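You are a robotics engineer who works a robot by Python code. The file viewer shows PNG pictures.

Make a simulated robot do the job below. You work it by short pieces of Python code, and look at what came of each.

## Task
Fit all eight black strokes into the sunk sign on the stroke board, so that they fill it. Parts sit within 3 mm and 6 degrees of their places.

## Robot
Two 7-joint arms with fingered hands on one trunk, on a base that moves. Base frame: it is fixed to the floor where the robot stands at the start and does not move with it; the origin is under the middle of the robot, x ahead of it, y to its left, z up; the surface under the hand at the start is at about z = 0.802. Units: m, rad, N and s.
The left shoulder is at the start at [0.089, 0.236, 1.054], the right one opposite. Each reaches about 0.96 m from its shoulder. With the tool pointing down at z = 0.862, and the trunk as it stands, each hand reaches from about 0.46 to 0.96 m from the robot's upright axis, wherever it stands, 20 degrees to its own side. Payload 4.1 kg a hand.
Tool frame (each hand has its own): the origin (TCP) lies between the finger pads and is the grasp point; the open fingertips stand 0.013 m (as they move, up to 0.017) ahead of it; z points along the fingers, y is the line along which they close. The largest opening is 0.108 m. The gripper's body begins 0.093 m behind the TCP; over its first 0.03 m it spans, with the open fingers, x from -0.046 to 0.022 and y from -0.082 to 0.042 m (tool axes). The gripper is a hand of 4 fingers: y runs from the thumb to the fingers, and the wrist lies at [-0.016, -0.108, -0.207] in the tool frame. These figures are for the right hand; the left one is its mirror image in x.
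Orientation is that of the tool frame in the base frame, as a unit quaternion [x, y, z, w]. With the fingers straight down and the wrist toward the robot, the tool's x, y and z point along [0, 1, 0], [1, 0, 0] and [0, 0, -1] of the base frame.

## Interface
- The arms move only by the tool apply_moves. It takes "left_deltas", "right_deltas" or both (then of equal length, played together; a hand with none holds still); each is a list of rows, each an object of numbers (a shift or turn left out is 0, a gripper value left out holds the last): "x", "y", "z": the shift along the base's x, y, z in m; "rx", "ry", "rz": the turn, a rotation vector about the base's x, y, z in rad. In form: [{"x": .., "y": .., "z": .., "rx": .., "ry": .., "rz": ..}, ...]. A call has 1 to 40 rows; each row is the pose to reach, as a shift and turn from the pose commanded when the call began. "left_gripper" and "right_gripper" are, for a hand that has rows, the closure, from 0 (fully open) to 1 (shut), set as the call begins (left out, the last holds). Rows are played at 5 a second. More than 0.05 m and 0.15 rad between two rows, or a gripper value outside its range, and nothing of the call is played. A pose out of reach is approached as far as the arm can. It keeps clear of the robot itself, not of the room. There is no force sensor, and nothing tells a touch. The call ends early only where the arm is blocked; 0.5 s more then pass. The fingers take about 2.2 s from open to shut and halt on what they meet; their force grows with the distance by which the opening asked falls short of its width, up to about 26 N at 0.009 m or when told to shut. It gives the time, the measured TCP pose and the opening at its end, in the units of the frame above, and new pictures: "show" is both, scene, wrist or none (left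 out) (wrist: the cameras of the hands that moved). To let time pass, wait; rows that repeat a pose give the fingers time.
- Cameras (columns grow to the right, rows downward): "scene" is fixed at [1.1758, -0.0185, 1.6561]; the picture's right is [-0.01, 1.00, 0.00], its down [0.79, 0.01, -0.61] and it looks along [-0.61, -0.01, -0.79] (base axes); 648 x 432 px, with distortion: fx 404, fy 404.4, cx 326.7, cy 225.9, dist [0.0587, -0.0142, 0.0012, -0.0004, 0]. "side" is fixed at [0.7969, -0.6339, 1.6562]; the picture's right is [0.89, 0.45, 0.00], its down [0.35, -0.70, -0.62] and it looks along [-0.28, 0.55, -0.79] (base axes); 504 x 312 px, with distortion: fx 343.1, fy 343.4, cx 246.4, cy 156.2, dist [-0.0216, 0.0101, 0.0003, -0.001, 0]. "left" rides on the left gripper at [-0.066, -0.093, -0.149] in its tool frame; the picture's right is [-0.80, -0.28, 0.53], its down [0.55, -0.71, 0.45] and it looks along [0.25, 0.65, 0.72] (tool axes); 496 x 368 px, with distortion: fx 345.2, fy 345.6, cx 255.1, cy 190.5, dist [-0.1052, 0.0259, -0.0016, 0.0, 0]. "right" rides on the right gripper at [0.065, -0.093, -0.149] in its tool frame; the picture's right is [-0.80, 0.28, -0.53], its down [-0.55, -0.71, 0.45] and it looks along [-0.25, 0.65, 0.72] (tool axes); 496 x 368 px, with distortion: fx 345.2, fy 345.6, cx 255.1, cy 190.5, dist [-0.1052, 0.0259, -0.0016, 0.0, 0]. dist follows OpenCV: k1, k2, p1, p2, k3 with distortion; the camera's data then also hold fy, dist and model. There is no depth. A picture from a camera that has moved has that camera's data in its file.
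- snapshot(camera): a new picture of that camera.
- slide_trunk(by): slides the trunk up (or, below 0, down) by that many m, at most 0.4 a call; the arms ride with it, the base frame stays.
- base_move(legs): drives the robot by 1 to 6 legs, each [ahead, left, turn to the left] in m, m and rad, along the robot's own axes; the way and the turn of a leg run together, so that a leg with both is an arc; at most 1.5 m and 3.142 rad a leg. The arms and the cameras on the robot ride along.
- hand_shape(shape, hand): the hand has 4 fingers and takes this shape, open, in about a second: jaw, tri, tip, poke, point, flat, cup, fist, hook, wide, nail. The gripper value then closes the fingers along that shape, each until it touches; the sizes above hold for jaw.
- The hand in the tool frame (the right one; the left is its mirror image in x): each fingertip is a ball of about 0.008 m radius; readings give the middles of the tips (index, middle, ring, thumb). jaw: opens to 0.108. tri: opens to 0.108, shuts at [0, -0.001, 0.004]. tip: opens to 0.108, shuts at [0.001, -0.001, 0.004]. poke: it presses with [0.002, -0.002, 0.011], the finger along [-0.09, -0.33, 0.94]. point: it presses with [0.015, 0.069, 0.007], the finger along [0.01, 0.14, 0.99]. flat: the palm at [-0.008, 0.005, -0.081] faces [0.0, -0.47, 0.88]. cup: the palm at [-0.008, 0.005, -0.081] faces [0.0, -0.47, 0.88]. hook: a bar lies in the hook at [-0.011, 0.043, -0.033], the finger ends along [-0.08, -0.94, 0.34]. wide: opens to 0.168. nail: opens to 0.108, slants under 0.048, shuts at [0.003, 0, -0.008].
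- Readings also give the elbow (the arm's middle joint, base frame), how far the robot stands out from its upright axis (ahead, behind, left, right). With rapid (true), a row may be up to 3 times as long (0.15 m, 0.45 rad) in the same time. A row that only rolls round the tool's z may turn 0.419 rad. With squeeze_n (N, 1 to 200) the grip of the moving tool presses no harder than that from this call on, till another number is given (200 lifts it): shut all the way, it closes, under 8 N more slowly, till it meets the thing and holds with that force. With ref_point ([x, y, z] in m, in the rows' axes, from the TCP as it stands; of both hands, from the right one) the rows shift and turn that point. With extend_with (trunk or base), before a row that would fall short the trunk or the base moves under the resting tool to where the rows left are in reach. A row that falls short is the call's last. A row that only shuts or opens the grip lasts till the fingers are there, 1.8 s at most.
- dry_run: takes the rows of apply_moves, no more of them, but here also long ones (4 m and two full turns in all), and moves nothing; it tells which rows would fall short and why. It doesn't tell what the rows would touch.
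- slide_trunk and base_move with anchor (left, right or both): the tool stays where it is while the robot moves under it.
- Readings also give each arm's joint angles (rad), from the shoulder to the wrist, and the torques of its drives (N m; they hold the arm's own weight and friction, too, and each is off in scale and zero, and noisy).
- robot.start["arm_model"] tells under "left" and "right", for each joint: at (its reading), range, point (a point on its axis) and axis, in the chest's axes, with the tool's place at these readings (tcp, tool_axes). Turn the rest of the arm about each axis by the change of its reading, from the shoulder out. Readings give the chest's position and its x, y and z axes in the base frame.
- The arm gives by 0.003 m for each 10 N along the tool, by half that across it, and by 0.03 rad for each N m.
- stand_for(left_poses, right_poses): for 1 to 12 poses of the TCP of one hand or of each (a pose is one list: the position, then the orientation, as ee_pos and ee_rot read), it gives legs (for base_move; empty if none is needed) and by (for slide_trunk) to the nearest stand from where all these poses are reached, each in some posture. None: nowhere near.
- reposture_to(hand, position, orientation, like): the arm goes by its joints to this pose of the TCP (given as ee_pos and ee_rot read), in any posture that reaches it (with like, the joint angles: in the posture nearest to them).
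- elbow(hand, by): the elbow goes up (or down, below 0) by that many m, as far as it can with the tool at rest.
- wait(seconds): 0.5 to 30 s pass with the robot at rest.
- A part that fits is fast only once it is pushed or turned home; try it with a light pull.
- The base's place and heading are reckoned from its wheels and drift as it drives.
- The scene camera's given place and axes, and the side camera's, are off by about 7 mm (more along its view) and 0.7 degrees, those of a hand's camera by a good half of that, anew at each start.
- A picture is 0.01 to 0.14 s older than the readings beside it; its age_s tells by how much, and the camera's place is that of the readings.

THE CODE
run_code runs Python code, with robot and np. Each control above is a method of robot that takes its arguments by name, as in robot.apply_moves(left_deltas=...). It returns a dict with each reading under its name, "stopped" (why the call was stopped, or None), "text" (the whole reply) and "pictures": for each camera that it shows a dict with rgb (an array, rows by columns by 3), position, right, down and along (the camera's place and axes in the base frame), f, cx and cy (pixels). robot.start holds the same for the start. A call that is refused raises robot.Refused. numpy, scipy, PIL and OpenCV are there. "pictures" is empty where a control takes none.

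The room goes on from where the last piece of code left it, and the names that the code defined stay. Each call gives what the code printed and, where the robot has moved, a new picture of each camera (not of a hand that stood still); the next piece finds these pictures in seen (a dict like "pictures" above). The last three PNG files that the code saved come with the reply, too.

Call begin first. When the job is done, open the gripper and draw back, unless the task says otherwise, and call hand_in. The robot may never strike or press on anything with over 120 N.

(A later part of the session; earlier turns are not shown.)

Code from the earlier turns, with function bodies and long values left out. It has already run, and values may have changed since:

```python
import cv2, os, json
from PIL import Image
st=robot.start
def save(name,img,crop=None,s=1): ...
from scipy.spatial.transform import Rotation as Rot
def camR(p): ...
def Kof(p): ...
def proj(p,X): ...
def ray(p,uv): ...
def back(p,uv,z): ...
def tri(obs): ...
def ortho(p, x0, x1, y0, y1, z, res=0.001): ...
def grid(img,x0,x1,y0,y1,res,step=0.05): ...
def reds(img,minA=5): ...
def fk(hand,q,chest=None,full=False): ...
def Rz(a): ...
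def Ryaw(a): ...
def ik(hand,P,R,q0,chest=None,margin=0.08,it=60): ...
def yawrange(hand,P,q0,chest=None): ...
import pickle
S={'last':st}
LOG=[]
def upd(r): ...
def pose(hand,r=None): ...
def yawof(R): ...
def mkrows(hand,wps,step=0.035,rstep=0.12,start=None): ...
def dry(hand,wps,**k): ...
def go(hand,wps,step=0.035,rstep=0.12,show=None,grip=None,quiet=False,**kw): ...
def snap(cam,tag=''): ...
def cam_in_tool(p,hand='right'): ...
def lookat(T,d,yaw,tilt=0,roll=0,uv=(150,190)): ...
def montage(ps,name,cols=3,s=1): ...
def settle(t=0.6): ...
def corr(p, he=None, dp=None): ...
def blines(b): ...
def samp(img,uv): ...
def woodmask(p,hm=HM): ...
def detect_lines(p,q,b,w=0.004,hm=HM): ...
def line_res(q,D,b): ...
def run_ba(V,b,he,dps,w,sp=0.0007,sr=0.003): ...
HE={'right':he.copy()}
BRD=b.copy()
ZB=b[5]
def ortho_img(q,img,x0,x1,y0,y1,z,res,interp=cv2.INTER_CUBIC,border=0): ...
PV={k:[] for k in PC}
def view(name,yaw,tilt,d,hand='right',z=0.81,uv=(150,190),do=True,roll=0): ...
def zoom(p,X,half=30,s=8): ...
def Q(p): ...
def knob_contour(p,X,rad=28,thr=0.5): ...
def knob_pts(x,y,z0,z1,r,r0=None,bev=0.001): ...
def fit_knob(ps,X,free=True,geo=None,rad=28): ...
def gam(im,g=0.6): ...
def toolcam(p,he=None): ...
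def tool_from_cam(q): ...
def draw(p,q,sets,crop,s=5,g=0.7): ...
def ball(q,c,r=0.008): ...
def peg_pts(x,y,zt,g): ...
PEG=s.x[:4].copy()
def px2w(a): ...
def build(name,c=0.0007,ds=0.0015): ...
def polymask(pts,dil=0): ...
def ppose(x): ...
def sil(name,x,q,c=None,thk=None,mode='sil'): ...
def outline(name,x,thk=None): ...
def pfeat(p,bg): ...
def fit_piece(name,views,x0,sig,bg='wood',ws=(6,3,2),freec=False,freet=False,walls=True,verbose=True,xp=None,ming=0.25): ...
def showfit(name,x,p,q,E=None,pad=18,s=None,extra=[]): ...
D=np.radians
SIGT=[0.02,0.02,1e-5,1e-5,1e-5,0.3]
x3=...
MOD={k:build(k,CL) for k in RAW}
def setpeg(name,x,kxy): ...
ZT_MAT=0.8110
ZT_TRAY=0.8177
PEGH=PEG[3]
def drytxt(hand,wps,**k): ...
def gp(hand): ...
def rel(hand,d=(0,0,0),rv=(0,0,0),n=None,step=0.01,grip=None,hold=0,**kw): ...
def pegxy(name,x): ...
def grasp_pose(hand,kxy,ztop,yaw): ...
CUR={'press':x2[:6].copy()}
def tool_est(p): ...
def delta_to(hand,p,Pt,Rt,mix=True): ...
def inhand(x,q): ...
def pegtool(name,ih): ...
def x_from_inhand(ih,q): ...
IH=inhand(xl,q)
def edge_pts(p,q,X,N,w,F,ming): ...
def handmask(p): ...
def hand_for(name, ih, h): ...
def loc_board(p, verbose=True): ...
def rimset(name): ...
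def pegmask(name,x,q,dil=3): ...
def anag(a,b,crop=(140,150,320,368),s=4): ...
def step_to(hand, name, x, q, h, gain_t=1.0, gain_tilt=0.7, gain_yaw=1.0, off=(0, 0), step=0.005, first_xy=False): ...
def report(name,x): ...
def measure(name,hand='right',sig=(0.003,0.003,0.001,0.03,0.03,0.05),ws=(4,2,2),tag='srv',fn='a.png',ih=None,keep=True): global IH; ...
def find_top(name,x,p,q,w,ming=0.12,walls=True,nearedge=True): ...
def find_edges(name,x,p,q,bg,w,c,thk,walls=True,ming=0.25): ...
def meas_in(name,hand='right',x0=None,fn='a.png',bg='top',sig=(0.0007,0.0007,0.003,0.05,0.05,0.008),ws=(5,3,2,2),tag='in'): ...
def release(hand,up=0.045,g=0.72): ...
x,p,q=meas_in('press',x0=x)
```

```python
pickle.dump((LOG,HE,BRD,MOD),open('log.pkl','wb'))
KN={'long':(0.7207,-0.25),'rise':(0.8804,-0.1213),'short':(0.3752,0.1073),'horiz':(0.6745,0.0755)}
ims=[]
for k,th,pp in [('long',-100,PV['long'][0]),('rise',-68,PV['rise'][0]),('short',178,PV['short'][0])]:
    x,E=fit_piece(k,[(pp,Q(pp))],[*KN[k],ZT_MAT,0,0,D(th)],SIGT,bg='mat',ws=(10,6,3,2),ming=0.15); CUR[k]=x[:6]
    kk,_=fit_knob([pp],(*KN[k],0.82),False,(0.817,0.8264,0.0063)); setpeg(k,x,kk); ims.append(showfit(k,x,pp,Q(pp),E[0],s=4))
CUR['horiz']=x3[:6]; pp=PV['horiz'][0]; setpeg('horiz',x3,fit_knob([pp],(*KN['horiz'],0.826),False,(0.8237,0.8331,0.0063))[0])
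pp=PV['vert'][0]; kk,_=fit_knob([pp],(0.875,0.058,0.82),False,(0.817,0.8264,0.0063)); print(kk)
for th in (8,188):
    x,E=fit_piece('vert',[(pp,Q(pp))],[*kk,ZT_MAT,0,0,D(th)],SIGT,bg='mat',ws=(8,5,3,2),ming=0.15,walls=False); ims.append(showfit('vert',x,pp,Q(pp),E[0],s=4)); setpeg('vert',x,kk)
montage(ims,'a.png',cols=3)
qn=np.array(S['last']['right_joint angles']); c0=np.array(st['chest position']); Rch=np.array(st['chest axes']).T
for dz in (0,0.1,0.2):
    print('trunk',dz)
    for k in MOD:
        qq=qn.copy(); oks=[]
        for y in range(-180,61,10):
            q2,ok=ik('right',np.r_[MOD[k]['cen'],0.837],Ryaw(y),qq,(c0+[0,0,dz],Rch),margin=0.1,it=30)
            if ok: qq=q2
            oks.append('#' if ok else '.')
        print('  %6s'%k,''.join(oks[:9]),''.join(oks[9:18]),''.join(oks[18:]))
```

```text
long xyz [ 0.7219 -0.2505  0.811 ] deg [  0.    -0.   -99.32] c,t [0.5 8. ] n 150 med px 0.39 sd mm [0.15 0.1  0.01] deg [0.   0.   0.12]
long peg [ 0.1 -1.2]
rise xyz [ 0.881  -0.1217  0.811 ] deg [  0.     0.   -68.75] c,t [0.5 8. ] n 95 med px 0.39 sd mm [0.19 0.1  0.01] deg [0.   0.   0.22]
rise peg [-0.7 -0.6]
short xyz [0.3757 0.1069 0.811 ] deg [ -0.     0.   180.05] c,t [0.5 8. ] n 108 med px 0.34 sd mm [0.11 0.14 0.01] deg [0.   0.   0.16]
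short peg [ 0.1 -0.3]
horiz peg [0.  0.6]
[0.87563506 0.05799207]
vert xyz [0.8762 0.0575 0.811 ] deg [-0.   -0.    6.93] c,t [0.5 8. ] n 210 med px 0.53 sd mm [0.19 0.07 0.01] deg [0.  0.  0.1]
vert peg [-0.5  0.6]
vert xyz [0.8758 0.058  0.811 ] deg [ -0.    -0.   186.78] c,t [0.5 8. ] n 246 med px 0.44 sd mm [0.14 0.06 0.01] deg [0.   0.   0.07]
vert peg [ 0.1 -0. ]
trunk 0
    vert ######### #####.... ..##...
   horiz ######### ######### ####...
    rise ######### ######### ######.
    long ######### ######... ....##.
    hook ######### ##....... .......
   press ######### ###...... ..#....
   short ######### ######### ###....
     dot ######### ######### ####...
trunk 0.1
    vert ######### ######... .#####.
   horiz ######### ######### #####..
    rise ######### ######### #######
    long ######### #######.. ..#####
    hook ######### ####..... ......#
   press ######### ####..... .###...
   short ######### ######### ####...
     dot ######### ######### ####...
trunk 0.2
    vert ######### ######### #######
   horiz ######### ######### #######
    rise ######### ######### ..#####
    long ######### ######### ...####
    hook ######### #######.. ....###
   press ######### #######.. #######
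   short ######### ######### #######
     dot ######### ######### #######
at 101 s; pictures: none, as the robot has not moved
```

View /workdir/runs/start0/a.png

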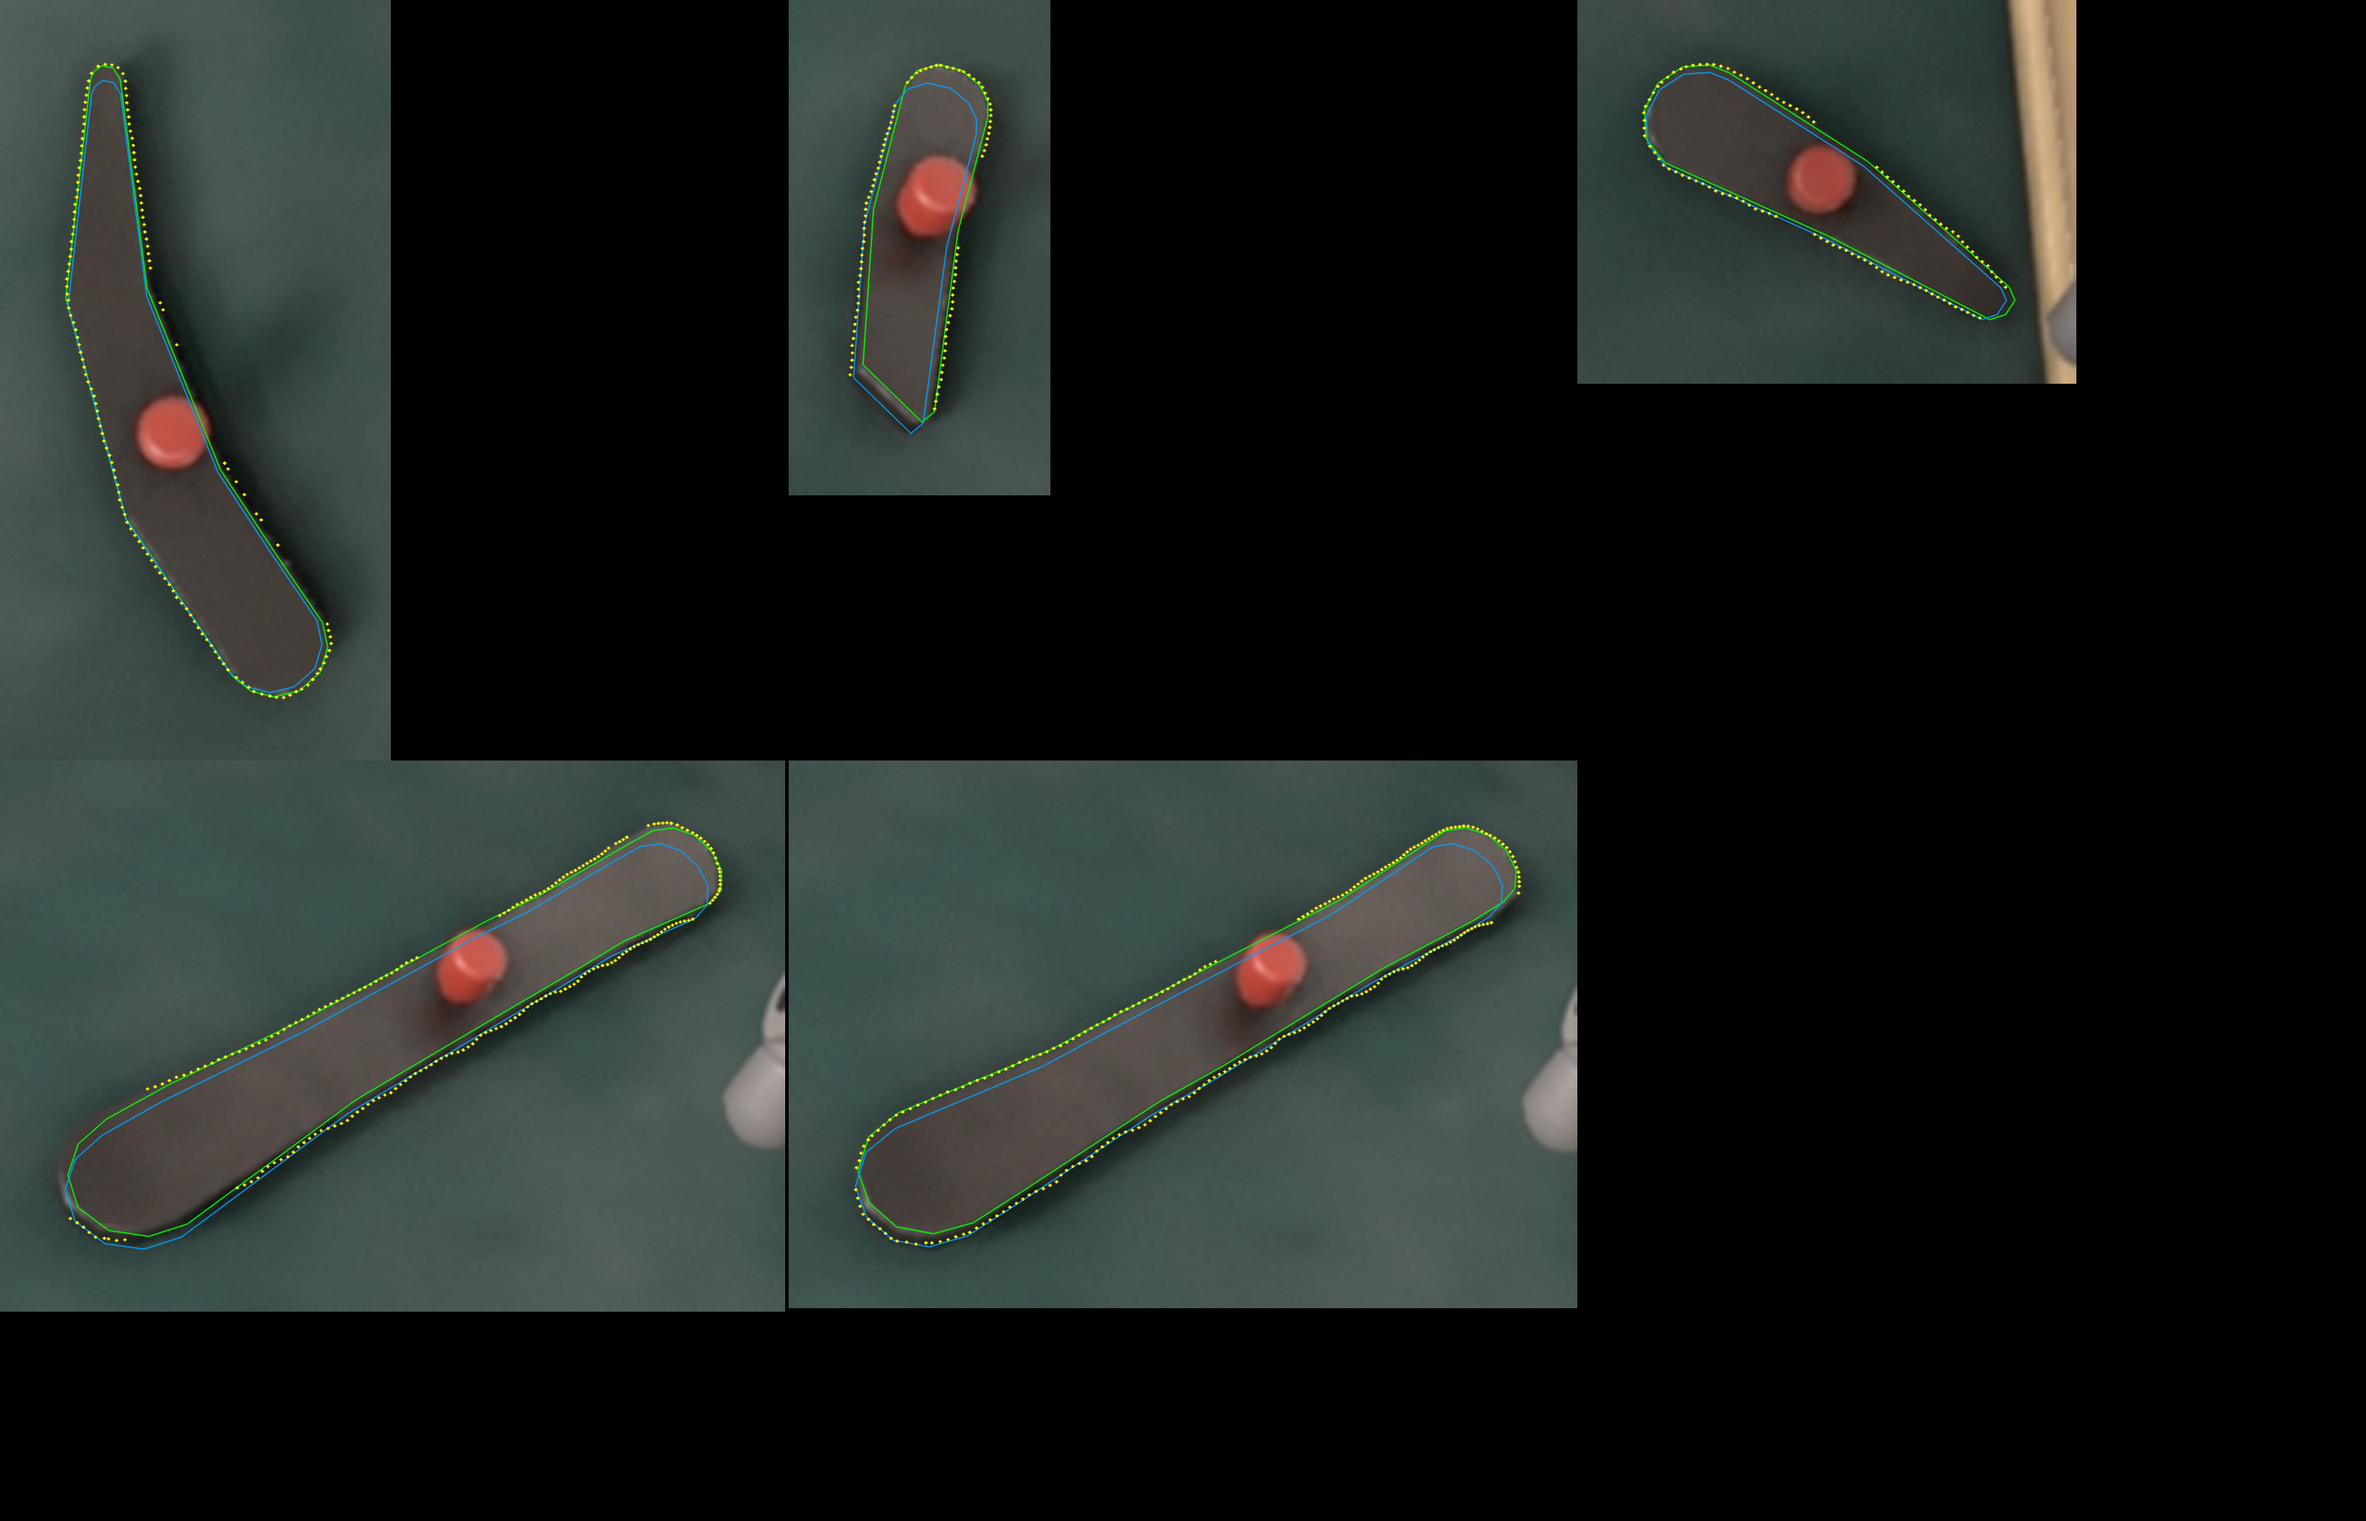

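```python
CUR['vert']=x[:6].copy()
def save(name,img,crop=None,s=1):
    if crop is not None: img=img[crop[1]:crop[3],crop[0]:crop[2]]
    s=min(s,1600/max(img.shape[:2]))
    if s!=1: img=cv2.resize(img,None,fx=s,fy=s,interpolation=cv2.INTER_CUBIC if s>1 else cv2.INTER_AREA)
    Image.fromarray(img).save(name)
YAW={'right':-192.4,'left':0.}
def curyaw(hand):
    y=yawof(pose(hand)[1]); c=-90 if hand=='right' else 90
    return (y-c+180)%360-180+c
def travel(hand,P,yaw,R=None,zs=0.905,step=0.03,rstep=0.11,via=None):
    # up, across at a safe height (turning the short way inside the arm's range), then stop above P
    P=np.array(P,float); P1,R1=pose(hand); y1=curyaw(hand); z=max(zs,P[2])
    if P1[2]<z-0.012: go(hand,[(np.r_[P1[:2],z],None)],step=0.02,quiet=True); P1,R1=pose(hand)
    n=max(1,int(np.ceil(abs(yaw-y1)/130))); pts=[np.r_[P1[:2]+(P[:2]-P1[:2])*i/n,z] for i in range(1,n+1)]
    if via is not None: n=2; pts=[np.r_[via,z],np.r_[P[:2],z]]
    for i in range(1,n+1):
        Ri=Ryaw(y1+(yaw-y1)*i/n) if (i<n or R is None) else R
        wps=[(pts[i-1],Ri)]
        t=drytxt(hand,wps)
        if not t.startswith('every'): print('DRY',t); raise RuntimeError('not in reach')
        r=go(hand,wps,step=step,rstep=rstep,quiet=True)
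        if r['stopped']: raise RuntimeError('stopped')
    if P[2]<z-0.002: r=go(hand,[(P,Ri)],step=0.015,quiet=True)
    settle(0.6)
def bgof(z): return 'mat' if z<0.814 else 'wood'
def look_piece(hand,name,ws=(8,4,2),fn='a.png',walls=True):
    p=snap(hand,name); q=Q(p); x0=CUR[name]; bg=bgof(x0[2]); z=ZT_MAT if bg=='mat' else ZT_TRAY
    x,E=fit_piece(name,[(p,q)],np.r_[x0[:2],z,0,0,x0[5]],[0.02,0.02,0.0003,1e-5,1e-5,0.3],bg=bg,ws=ws,ming=0.15 if bg=='mat' else 0.25,walls=walls)
    k1=pegxy(name,x); k2,e=fit_knob([p],(*k1,z+0.01),False,(z+PEGH-PEG[1],z+PEGH,0.0063))
    print('   peg by outline',np.round(k1,4),'by head',np.round(k2,4),'rms %.2f'%e)
    CUR[name]=x[:6].copy()
    if fn: save(fn,showfit(name,x,p,q,E[0],pad=30))
    k=k2 if (e<0.6 and np.linalg.norm(k1-k2)<0.004) else k1
    return x,p,q,k
def hover(hand,name,yaw,**kw):
    Pg,Rg=grasp_pose(hand,pegxy(name,CUR[name]),CUR[name][2],yaw)
    travel(hand,Pg+[0,0,0.03],yaw,**kw)
    return look_piece(hand,name)
def descend(hand,name,yaw,st_):
    x,p,q,k=st_
    Pg,Rg=grasp_pose(hand,k,x[2],yaw); d,rv=delta_to(hand,p,Pg,Rg); print('d',np.round(d*1e3,1),np.round(np.degrees(rv),2))
    assert np.linalg.norm(d[:2])<0.012
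    rel(hand,d*[1,1,0]+[0,0,-0.005],rv); rel(hand,[0,0,d[2]+0.005],step=0.008); settle()
    x,p,q,k=look_piece(hand,name,ws=(5,3,2))
    Pg,Rg=grasp_pose(hand,k,x[2],yaw); d,rv=delta_to(hand,p,Pg,Rg); print('left',np.round(d*1e3,1),np.round(np.degrees(rv),2))
    return d
st_=hover('right','long',-105)
```

```text
long xyz [ 0.722  -0.2519  0.811 ] deg [  0.    -0.   -98.95] c,t [0.5 8. ] n 102 med px 0.42 sd mm [0.35 0.26 0.3 ] deg [0.   0.   0.19]
   peg by outline [ 0.7207 -0.2518] by head [ 0.7206 -0.251 ] rms 0.54
at 107 s; pictures: scene, right, side, a.png
```

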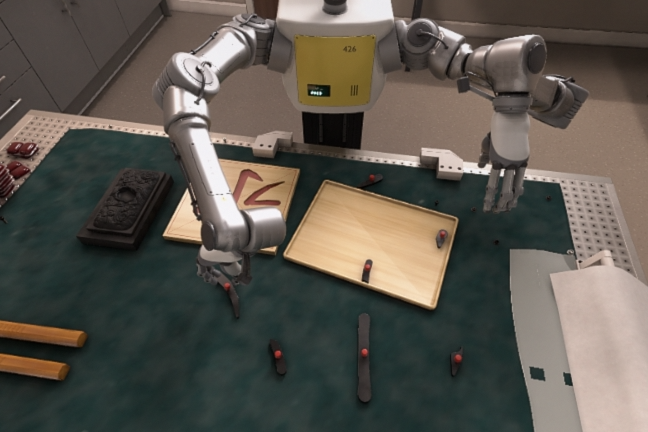

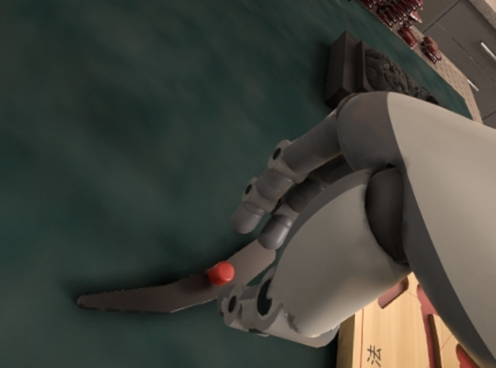

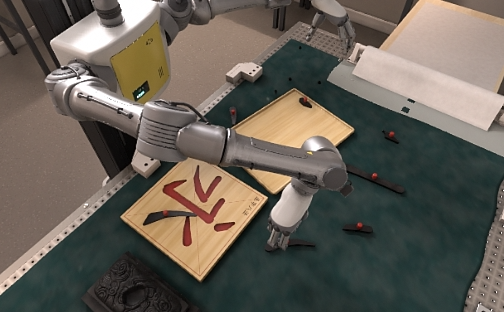

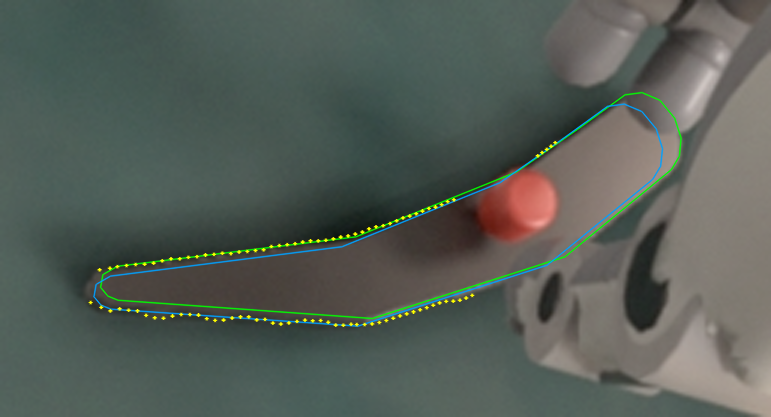

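```python
def grab(hand,name,d,sq=8,lift=0.03):
    global IH
    if np.linalg.norm(d)>0.0005: rel(hand,d*0.8)
    rel(hand,grip=1.0,squeeze_n=sq); settle(1.0); print(S['last'][hand+'_fingertips'],S['last'][hand+'_gripper_width'])
    p=snap(hand,'closed'); q=Q(p); x0=CUR[name]; bg=bgof(x0[2]); mg=0.15 if bg=='mat' else 0.25
    x,E=fit_piece(name,[(p,q)],x0,[0.004,0.004,0.0006,0.02,0.02,0.08],bg=bg,ws=(7,4,2),ming=mg); IH=inhand(x,q); print('peg in tool',np.round(pegtool(name,IH)*1e3,1))
    im=showfit(name,x,p,q,E[0],pad=30)
    rel(hand,[0,0,lift],step=0.006); settle(0.8); print(S['last'][hand+'_fingertips'])
    p=snap(hand,'lift'); q=Q(p)
    x,E=fit_piece(name,[(p,q)],x_from_inhand(IH,q),[0.003,0.003,0.0008,0.05,0.05,0.08],bg=bg,ws=(6,3,2),ming=mg); IH=inhand(x,q); print('peg in tool',np.round(pegtool(name,IH)*1e3,1))
    montage([im,showfit(name,x,p,q,E[0],pad=30)],'a.png',cols=2)
    return x,p,q
GP=np.array([-0.0012,0.0022,0.004])
d=descend('right','long',-105,st_)
assert np.linalg.norm(d)<0.003
x,p,q=grab('right','long',d,sq=6)
```

```text
d [  1.9   0.4 -27.8] [-0.13  0.15 -0.23]
long xyz [ 0.7218 -0.2508  0.811 ] deg [  0.    -0.   -99.09] c,t [0.5 8. ] n 84 med px 0.30 sd mm [0.19 0.19 0.3 ] deg [0.   0.   0.18]
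   peg by outline [ 0.7205 -0.2507] by head [ 0.7202 -0.2506] rms 0.67
left [-0.6 -0.2 -0.2] [-0.14  0.08 -0.29]
[[0.0094, 0.0041, 0.0043], [-0.0104, 0.0106, 0.004], [-0.0264, -0.0062, -0.0681], [0.001, -0.0111, 0.0033]] 0.003
long xyz [ 0.7219 -0.2497  0.8112] deg [   1.18    0.22 -103.17] c,t [0.5 8. ] n 88 med px 0.31 sd mm [0.28 0.24 0.58] deg [0.81 1.09 0.33]
peg in tool [-1.7  1.6  4. ]
[[0.0097, 0.0047, 0.0049], [-0.0095, 0.0103, 0.0045], [-0.0278, -0.0047, -0.0696], [0.001, -0.0111, 0.0033]]
long xyz [ 0.722  -0.2496  0.8407] deg [  -0.53   -0.2  -102.32] c,t [0.5 8. ] n 92 med px 0.20 sd mm [0.27 0.26 0.75] deg [0.91 2.24 0.53]
peg in tool [-2.2  0.7  4.1]
at 115 s; pictures: scene, right, side, a.png
```

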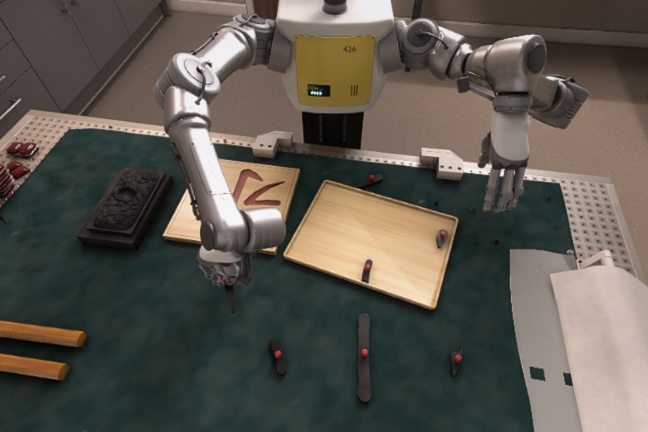

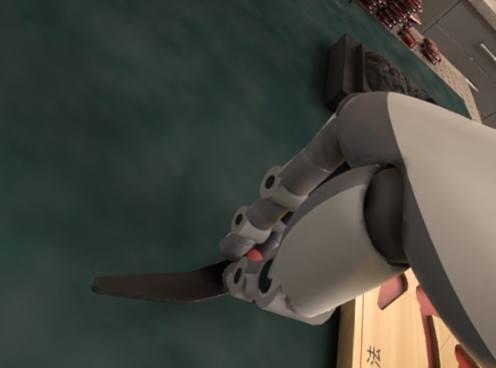

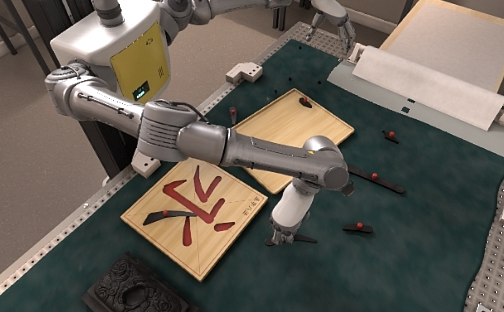

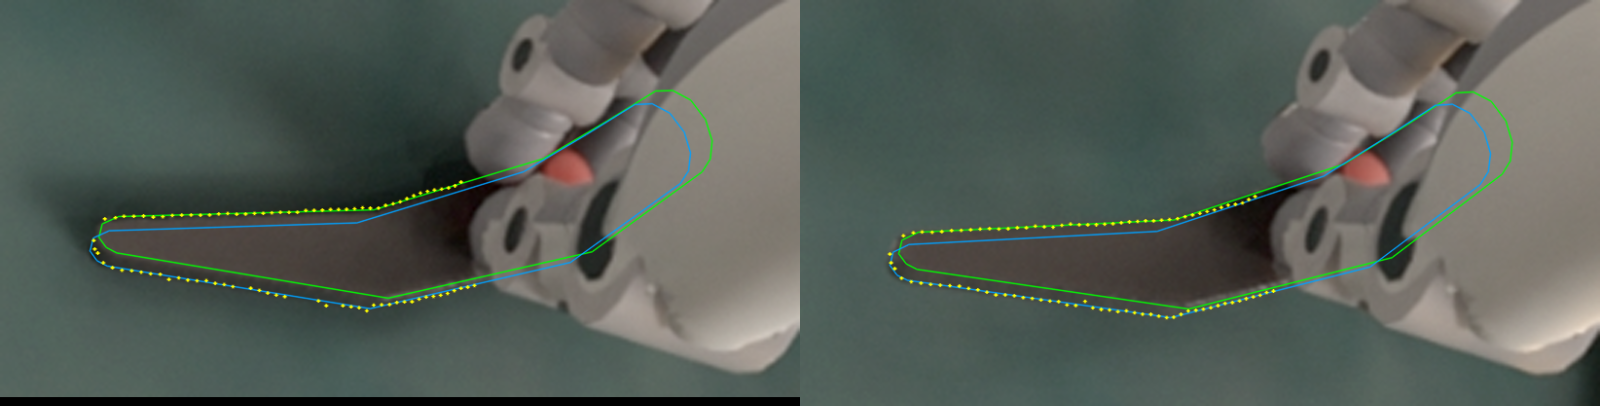

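```python
def put_hover(hand,name,xy,theta,ztop,h=0.015,via=None,level=1.0):
    Rp=Rz(theta); R=Rp@IH[1].T; 
    y=yawof(R); c=-90 if hand=='right' else 90; y=(y-c+180)%360-180+c
    R=Rot.from_rotvec(Rot.from_matrix(R@Ryaw(y).T).as_rotvec()*level).as_matrix()@Ryaw(y)
    P=np.r_[xy,ztop+h]-R@IH[0]; print('put at',np.round(P,3),'yaw %.1f'%y)
    travel(hand,P,y,R=R,step=0.022,rstep=0.09,via=via)
def put_down(hand,name,ztop):
    global IH
    p=snap(hand,'put'); q=Q(p); bg=bgof(ztop); mg=0.15 if bg=='mat' else 0.25
    x,E=fit_piece(name,[(p,q)],x_from_inhand(IH,q),[0.003,0.003,0.0008,0.04,0.04,0.08],bg=bg,ws=(6,3,2),ming=mg); IH=inhand(x,q)
    im=showfit(name,x,p,q,E[0],pad=30)
    dz=ztop-x[2]-0.0002; assert -0.03<dz<0
    rel(hand,[0,0,dz+0.003],step=0.005); rel(hand,[0,0,-0.003],n=3); settle(0.5)
    release(hand,0.035)
    CUR[name]=np.r_[x[:2],ztop,0,0,x[5]]
    x,p,q,k=look_piece(hand,name,fn=None)
    montage([im,showfit(name,x,p,q,None,pad=30)],'a.png',cols=2)
put_hover('right','long',(0.55,0.02),0,ZT_TRAY)
put_down('right','long',ZT_TRAY)
```

```text
put at [0.55  0.021 0.847] yaw -2.5
long xyz [0.5506 0.0204 0.8336] deg [-0.02  1.58 -2.9 ] c,t [0.5 8. ] n 91 med px 0.09 sd mm [0.24 0.19 0.73] deg [1.93 0.84 0.52]
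open 0.029 [[0.0098, 0.0219, 0.0038], [-0.0103, 0.0228, 0.004], [-0.0276, -0.007, -0.06], [-0.0011, -0.0228, 0.0037]]
long xyz [0.5505 0.0181 0.8177] deg [ 0.   -0.    0.77] c,t [0.5 8. ] n 105 med px 0.15 sd mm [0.17 0.16 0.3 ] deg [0.   0.   0.13]
   peg by outline [0.5506 0.0169] by head [0.5504 0.0167] rms 0.44
at 130 s; pictures: scene, right, side, a.png
```

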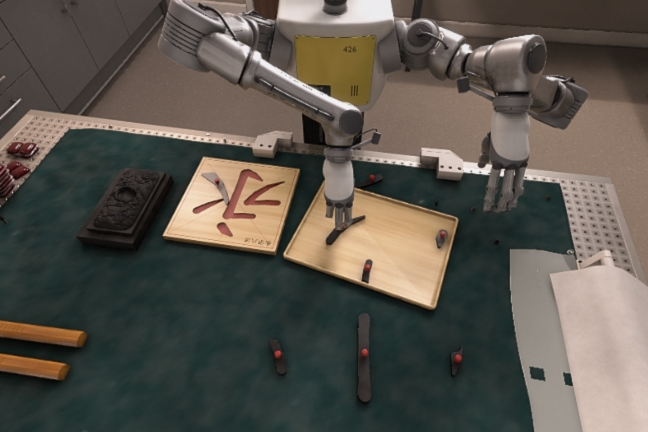

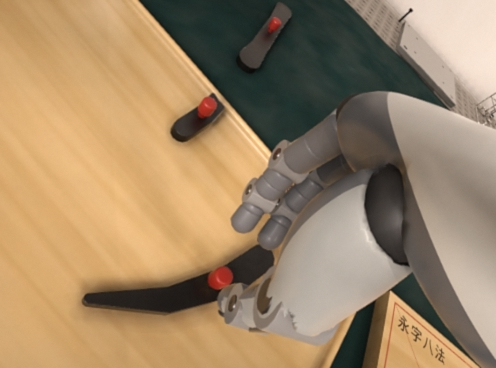

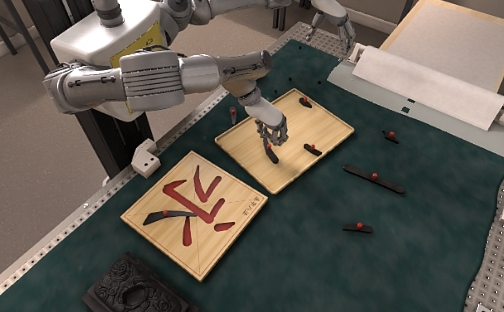

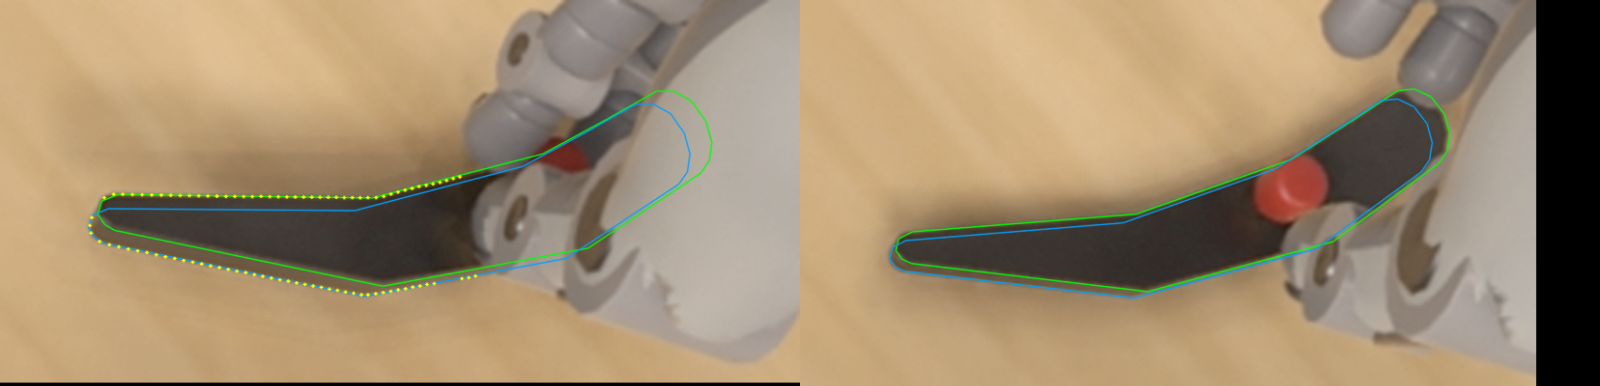

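```python
GP=np.array([-0.0006,0.0022,0.004])
st_=hover('right','long',-102,zs=0.885)
d=descend('right','long',-102,st_)
assert np.linalg.norm(d)<0.003
x,p,q=grab('right','long',d,sq=8)
```

```text
long xyz [0.5528 0.0187 0.8175] deg [0.   0.   0.69] c,t [0.5 8. ] n 84 med px 0.13 sd mm [0.12 0.21 0.28] deg [0.   0.   0.11]
   peg by outline [0.5528 0.0175] by head [0.5529 0.0171] rms 0.29
d [ -0.7  -1.7 -30.7] [-0.3  -0.12  0.24]
long xyz [0.5518 0.0182 0.8175] deg [0.   0.   0.65] c,t [0.5 8. ] n 61 med px 0.17 sd mm [0.13 0.23 0.29] deg [0.   0.   0.14]
   peg by outline [0.5519 0.017 ] by head [0.5521 0.0165] rms 1.10
left [ 0.8  1.5 -0.5] [ 0.33  0.23 -0.25]
[[0.0103, 0.0076, 0.0049], [-0.0099, 0.0079, 0.0042], [-0.0269, -0.0039, -0.0706], [0.0015, -0.0109, 0.0032]] 0.0036
long xyz [0.5544 0.0203 0.8171] deg [ 1.46 -0.17  2.26] c,t [0.5 8. ] n 91 med px 0.10 sd mm [0.24 0.32 0.36] deg [0.78 0.92 0.52]
peg in tool [0.7 1.  4.3]
[[0.0103, 0.0076, 0.0049], [-0.0105, 0.008, 0.0041], [-0.0269, -0.0039, -0.0706], [0.0011, -0.0127, 0.004]]
long xyz [0.5536 0.0187 0.8459] deg [ 4.11 -0.08  2.2 ] c,t [0.5 8. ] n 93 med px 0.05 sd mm [0.31 0.35 0.4 ] deg [0.86 1.27 0.64]
peg in tool [0.6 1.6 4.7]
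at 143 s; pictures: scene, right, side, a.png
```

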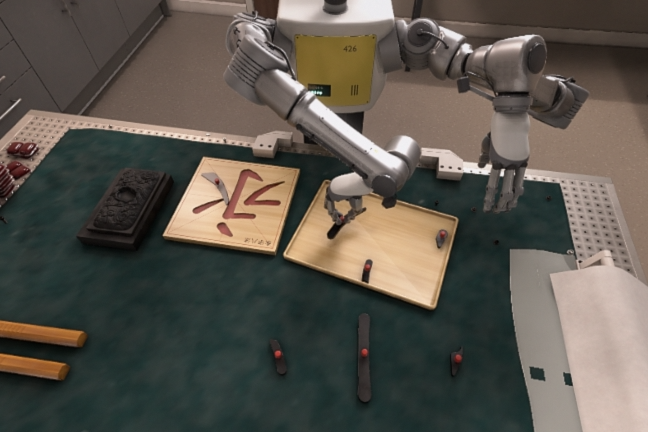

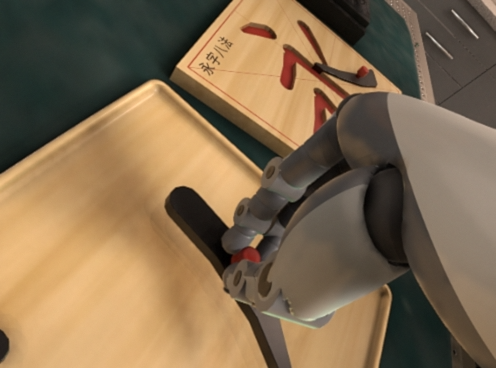

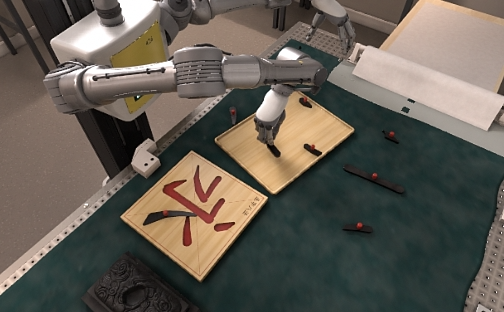

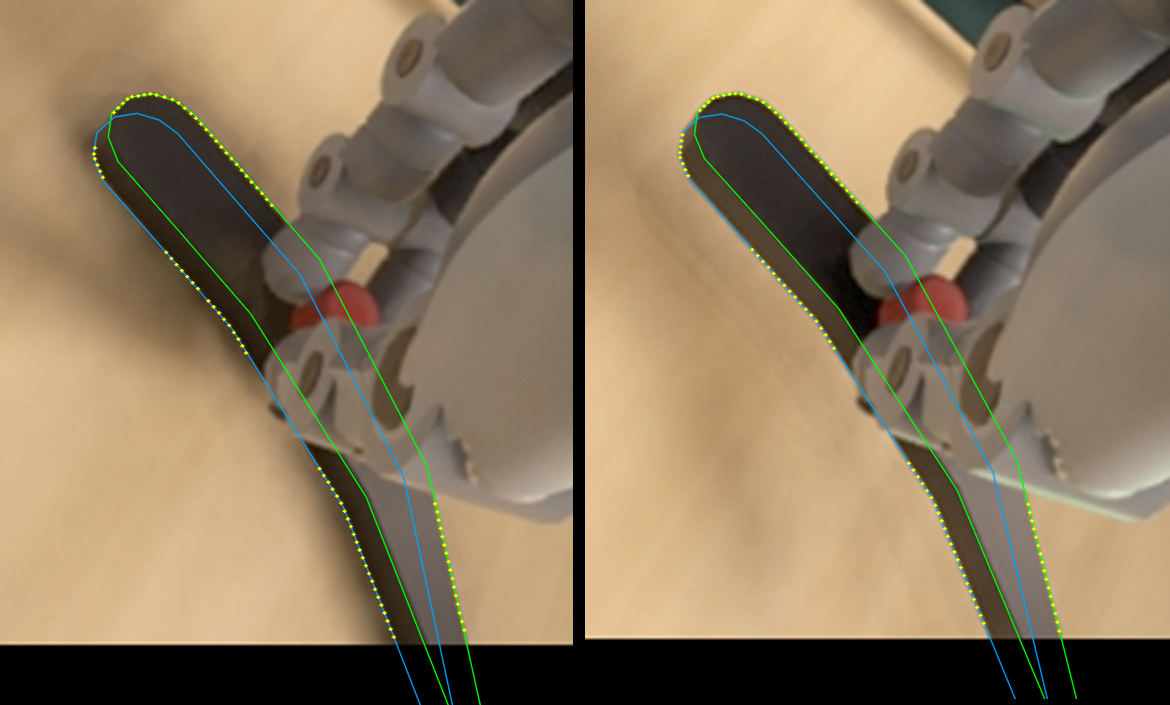

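```python
def to_slot(hand,name,h=0.02,via=None):
    Pt,Rt=hand_for(name,IH,h); y=yawof(Rt); c=-90 if hand=='right' else 90; y=(y-c+180)%360-180+c
    print('slot',np.round(Pt,3),'yaw %.1f'%y)
    travel(hand,Pt,y,R=Rt,step=0.02,rstep=0.08,via=via,zs=0.90); settle(0.5)
    return measure(name,hand,ws=(6,3,2),sig=(0.003,0.003,0.0007,0.04,0.04,0.06),fn='a.png')
x,p,q=to_slot('right','long')
step_to('right','long',x,q,0.0035); settle(0.8)
x,p,q=measure('long',fn='b.png',sig=(0.002,0.002,0.0005,0.015,0.015,0.03),ws=(3,2,2))
```

```text
slot [ 0.428 -0.203  0.863] yaw -103.9
board fix [ 0.7 -0.4  0.1 -1.  -0.9 -0.4] n 139 [24 41  5  0 17 31  4 17] med mm 0.02 sd [0.1  0.1  0.09 0.34 0.45 0.54]
long xyz [ 0.4296 -0.2041  0.8481] deg [ 0.43 -0.23  1.76] c,t [0.5 8. ] n 85 med px 0.08 sd mm [0.28 0.4  0.41] deg [0.89 1.21 0.67]
   err mm [ 1.08 -0.56] yaw 1.76 tilt [ 0.43 -0.23] underside over top: 20.2..20.7 worst xy 2.47
step mm [ -1.     0.65 -16.93] deg [-0.3   0.16 -1.76]
board fix [ 1.7 -0.6  0.6  0.1 -2.4 -0.4] n 128 [14 39  6  0 18 30  4 17] med mm 0.03 sd [0.1  0.1  0.08 0.3  0.44 0.59]
long xyz [ 0.4275 -0.2038  0.8306] deg [ 0.04  0.02 -0.12] c,t [0.5 8. ] n 59 med px 0.06 sd mm [0.23 0.45 0.39] deg [0.77 0.75 0.59]
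   err mm [-1.02 -0.23] yaw -0.12 tilt [0.04 0.02] underside over top: 2.9..3.0 worst xy 1.16
at 152 s; pictures: scene, right, side, a.png, b.png
```

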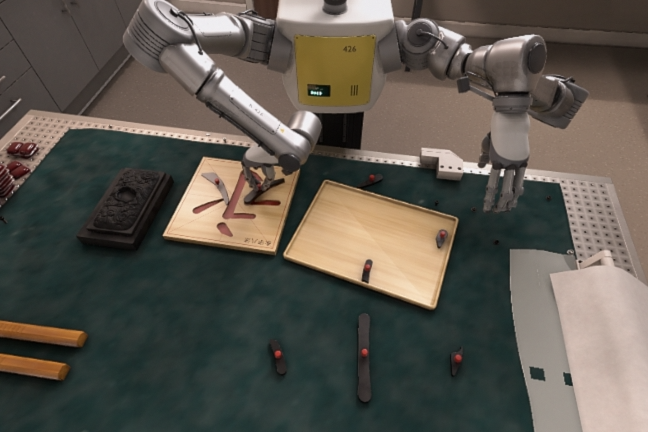

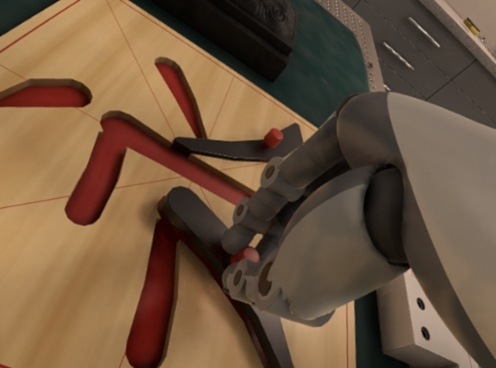

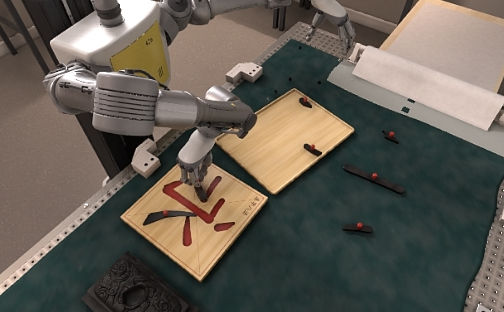

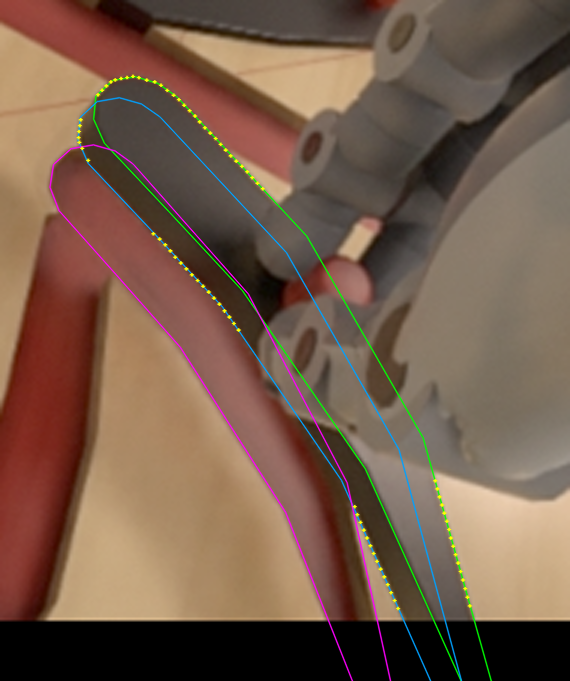

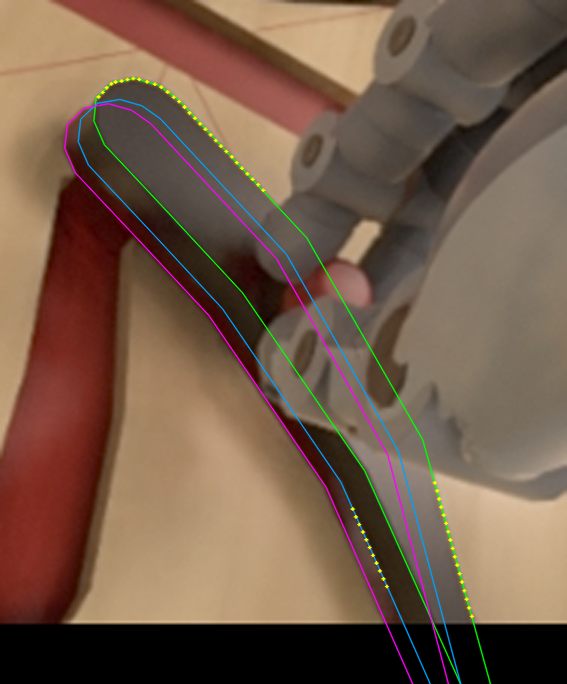

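```python
step_to('right','long',x,q,0.0012,gain_tilt=0.3); settle(0.6)
p=snap('right','srv'); q=loc_board(p); x0=x_from_inhand(IH,q)
x,E=fit_piece('long',[(p,q)],x0,[0.002,0.002,0.0005,0.015,0.015,0.03],bg='far',ws=(3,2,2)); report('long',x)
xt,E=fit_piece('long',[(p,q)],x0,[0.002,0.002,0.0005,0.015,0.015,0.03],bg='top',ws=(3,2,2)); report('long',xt)
save('a.png',showfit('long',xt,p,q,E[0],pad=25,extra=[rimset('long')]))
```

```text
step mm [ 1.02  0.23 -1.71] deg [-0.01 -0.01  0.12]
board fix [-0.4  0.3  0.9 -0.6 -0.9  0.3] n 129 [15 39  6  0 18 30  4 17] med mm 0.03 sd [0.1  0.1  0.08 0.3  0.42 0.57]
long xyz [ 0.4283 -0.2027  0.8291] deg [-0.09  0.21 -0.16] c,t [0.5 8. ] n 47 med px 0.06 sd mm [0.28 0.51 0.48] deg [0.8  0.77 0.64]
   err mm [-0.29  0.82] yaw -0.16 tilt [-0.09  0.21] underside over top: 1.3..1.4 worst xy 0.94
long xyz [ 0.428  -0.203   0.8288] deg [ 0.15 -0.57  0.21] c,t [0.5 8. ] n 81 med px 0.10 sd mm [0.22 0.42 0.42] deg [0.55 0.62 0.48]
   err mm [-0.6   0.56] yaw 0.21 tilt [ 0.15 -0.57] underside over top: 0.8..1.4 worst xy 0.87
at 153 s; pictures: scene, side, a.png
```

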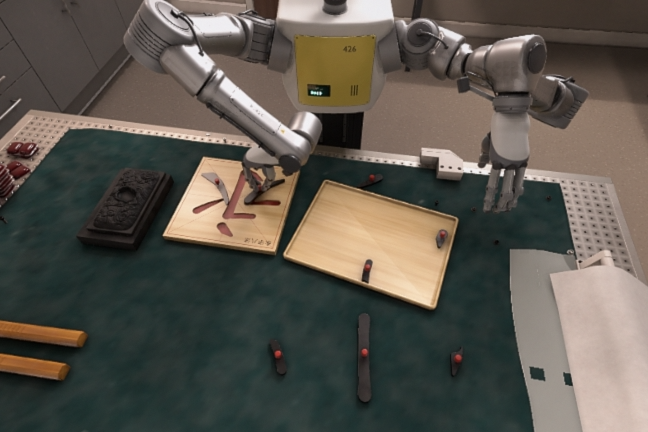

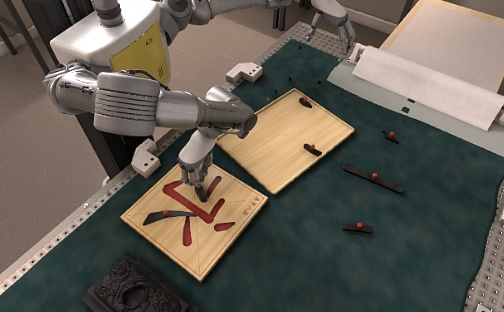

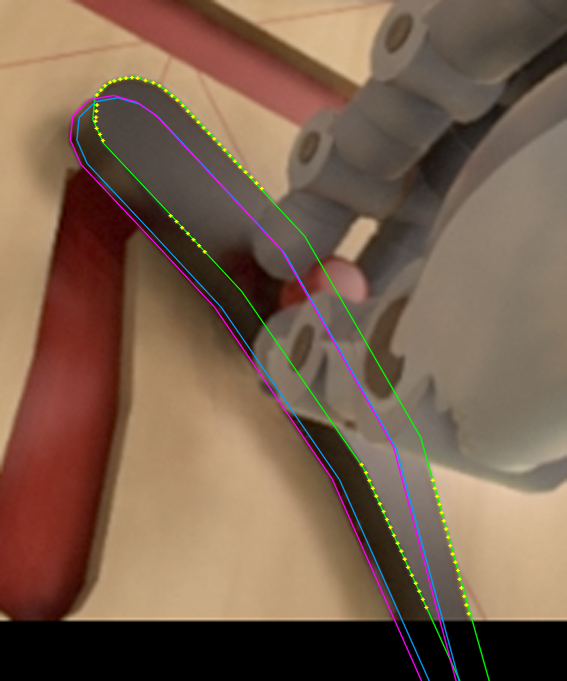

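```python
IH0=inhand((x+xt)/2,q)
rel('right',[0.00045,-0.0006,0],n=1); rel('right',[0,0,-0.003],n=4); settle(0.6)
x,p,q=meas_in('long',x0=np.r_[MOD['long']['cen'],0.826,0,0,0]); report('long',x_from_inhand(IH0,q))
```

```text
long xyz [ 0.4286 -0.204   0.8259] deg [-0.12 -1.13  0.21] c,t [0.5 8. ] n 80 med px 0.11 sd mm [0.25 0.54 0.59] deg [0.53 0.67 0.38]
   err mm [ 0.07 -0.45] yaw 0.21 tilt [-0.12 -1.13] underside over top: -2.8..-0.8 worst xy 0.63
   tool [ 0.4287 -0.2024  0.8415] yaw -105.59 [[0.0108, 0.0081, 0.0053], [-0.0095, 0.008, 0.0036], [-0.0269, -0.0039, -0.0706], [0.0005, -0.0109, 0.0032]]
   err mm [ 0.12 -0.04] yaw 0.04 tilt [ 0.02 -0.18] underside over top: -1.7..-1.5 worst xy 0.17
at 156 s; pictures: scene, side, a.png
```

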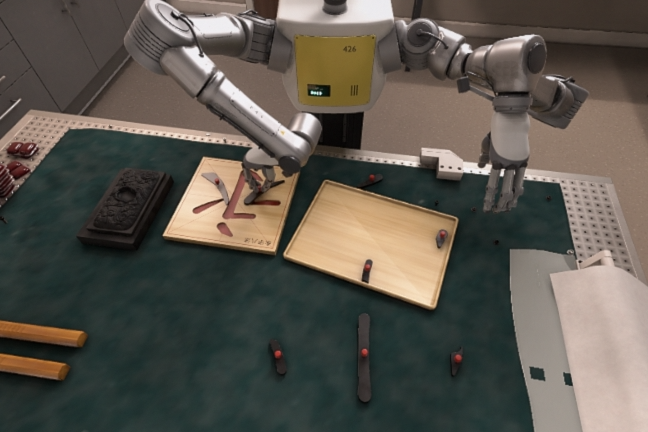

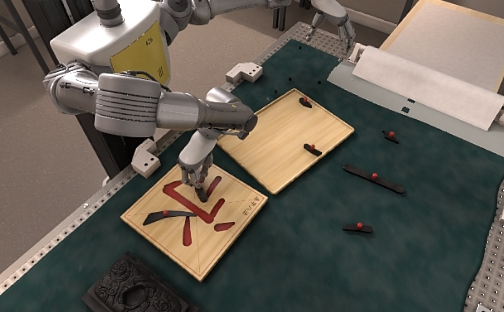

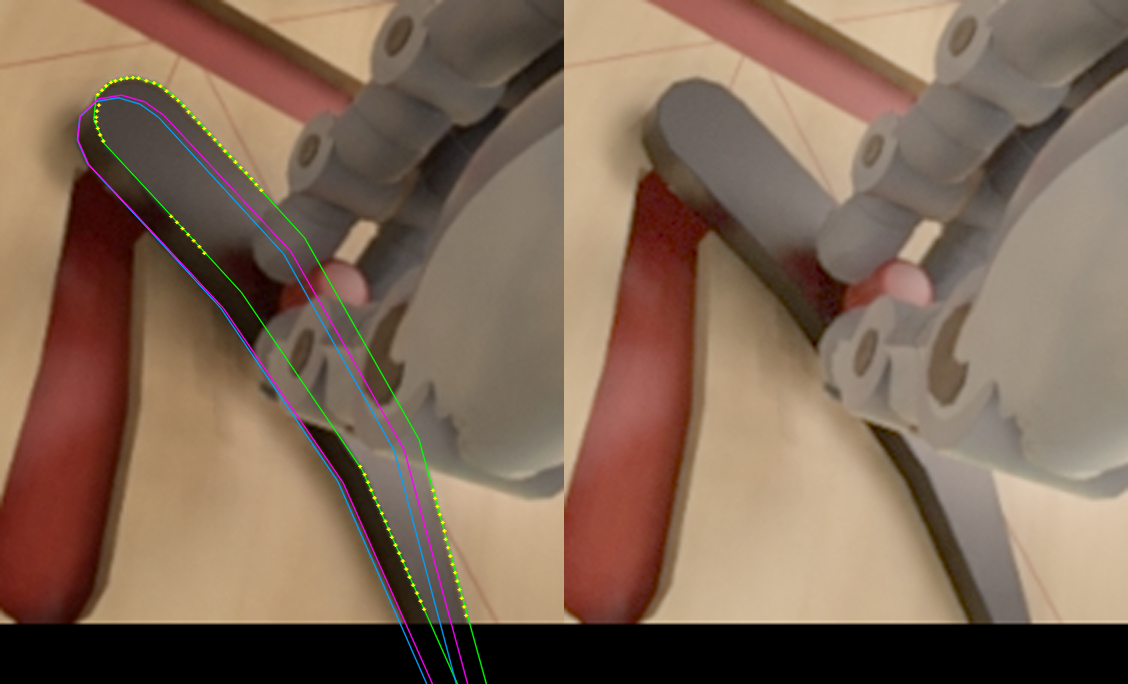

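```python
rel('right',[0,0,-0.0042],n=5); settle(0.6)
x,p,q=meas_in('long',x0=np.r_[MOD['long']['cen'],0.822,0,0,0]); report('long',x_from_inhand(IH0,q))
```

```text
long xyz [ 0.4282 -0.2037  0.8215] deg [ 0.77 -0.41  0.11] c,t [0.5 8. ] n 82 med px 0.10 sd mm [0.28 0.54 0.58] deg [0.55 0.69 0.38]
   err mm [-0.4  -0.12] yaw 0.11 tilt [ 0.77 -0.41] underside over top: -6.5..-5.6 worst xy 0.47
   tool [ 0.4285 -0.2024  0.8372] yaw -105.60 [[0.0108, 0.0081, 0.0053], [-0.0095, 0.008, 0.0036], [-0.0269, -0.0039, -0.0706], [0.0005, -0.0109, 0.0032]]
   err mm [-0.09 -0.05] yaw 0.03 tilt [ 0.04 -0.17] underside over top: -6.0..-5.8 worst xy 0.11
at 158 s; pictures: scene, right, side, a.png
```

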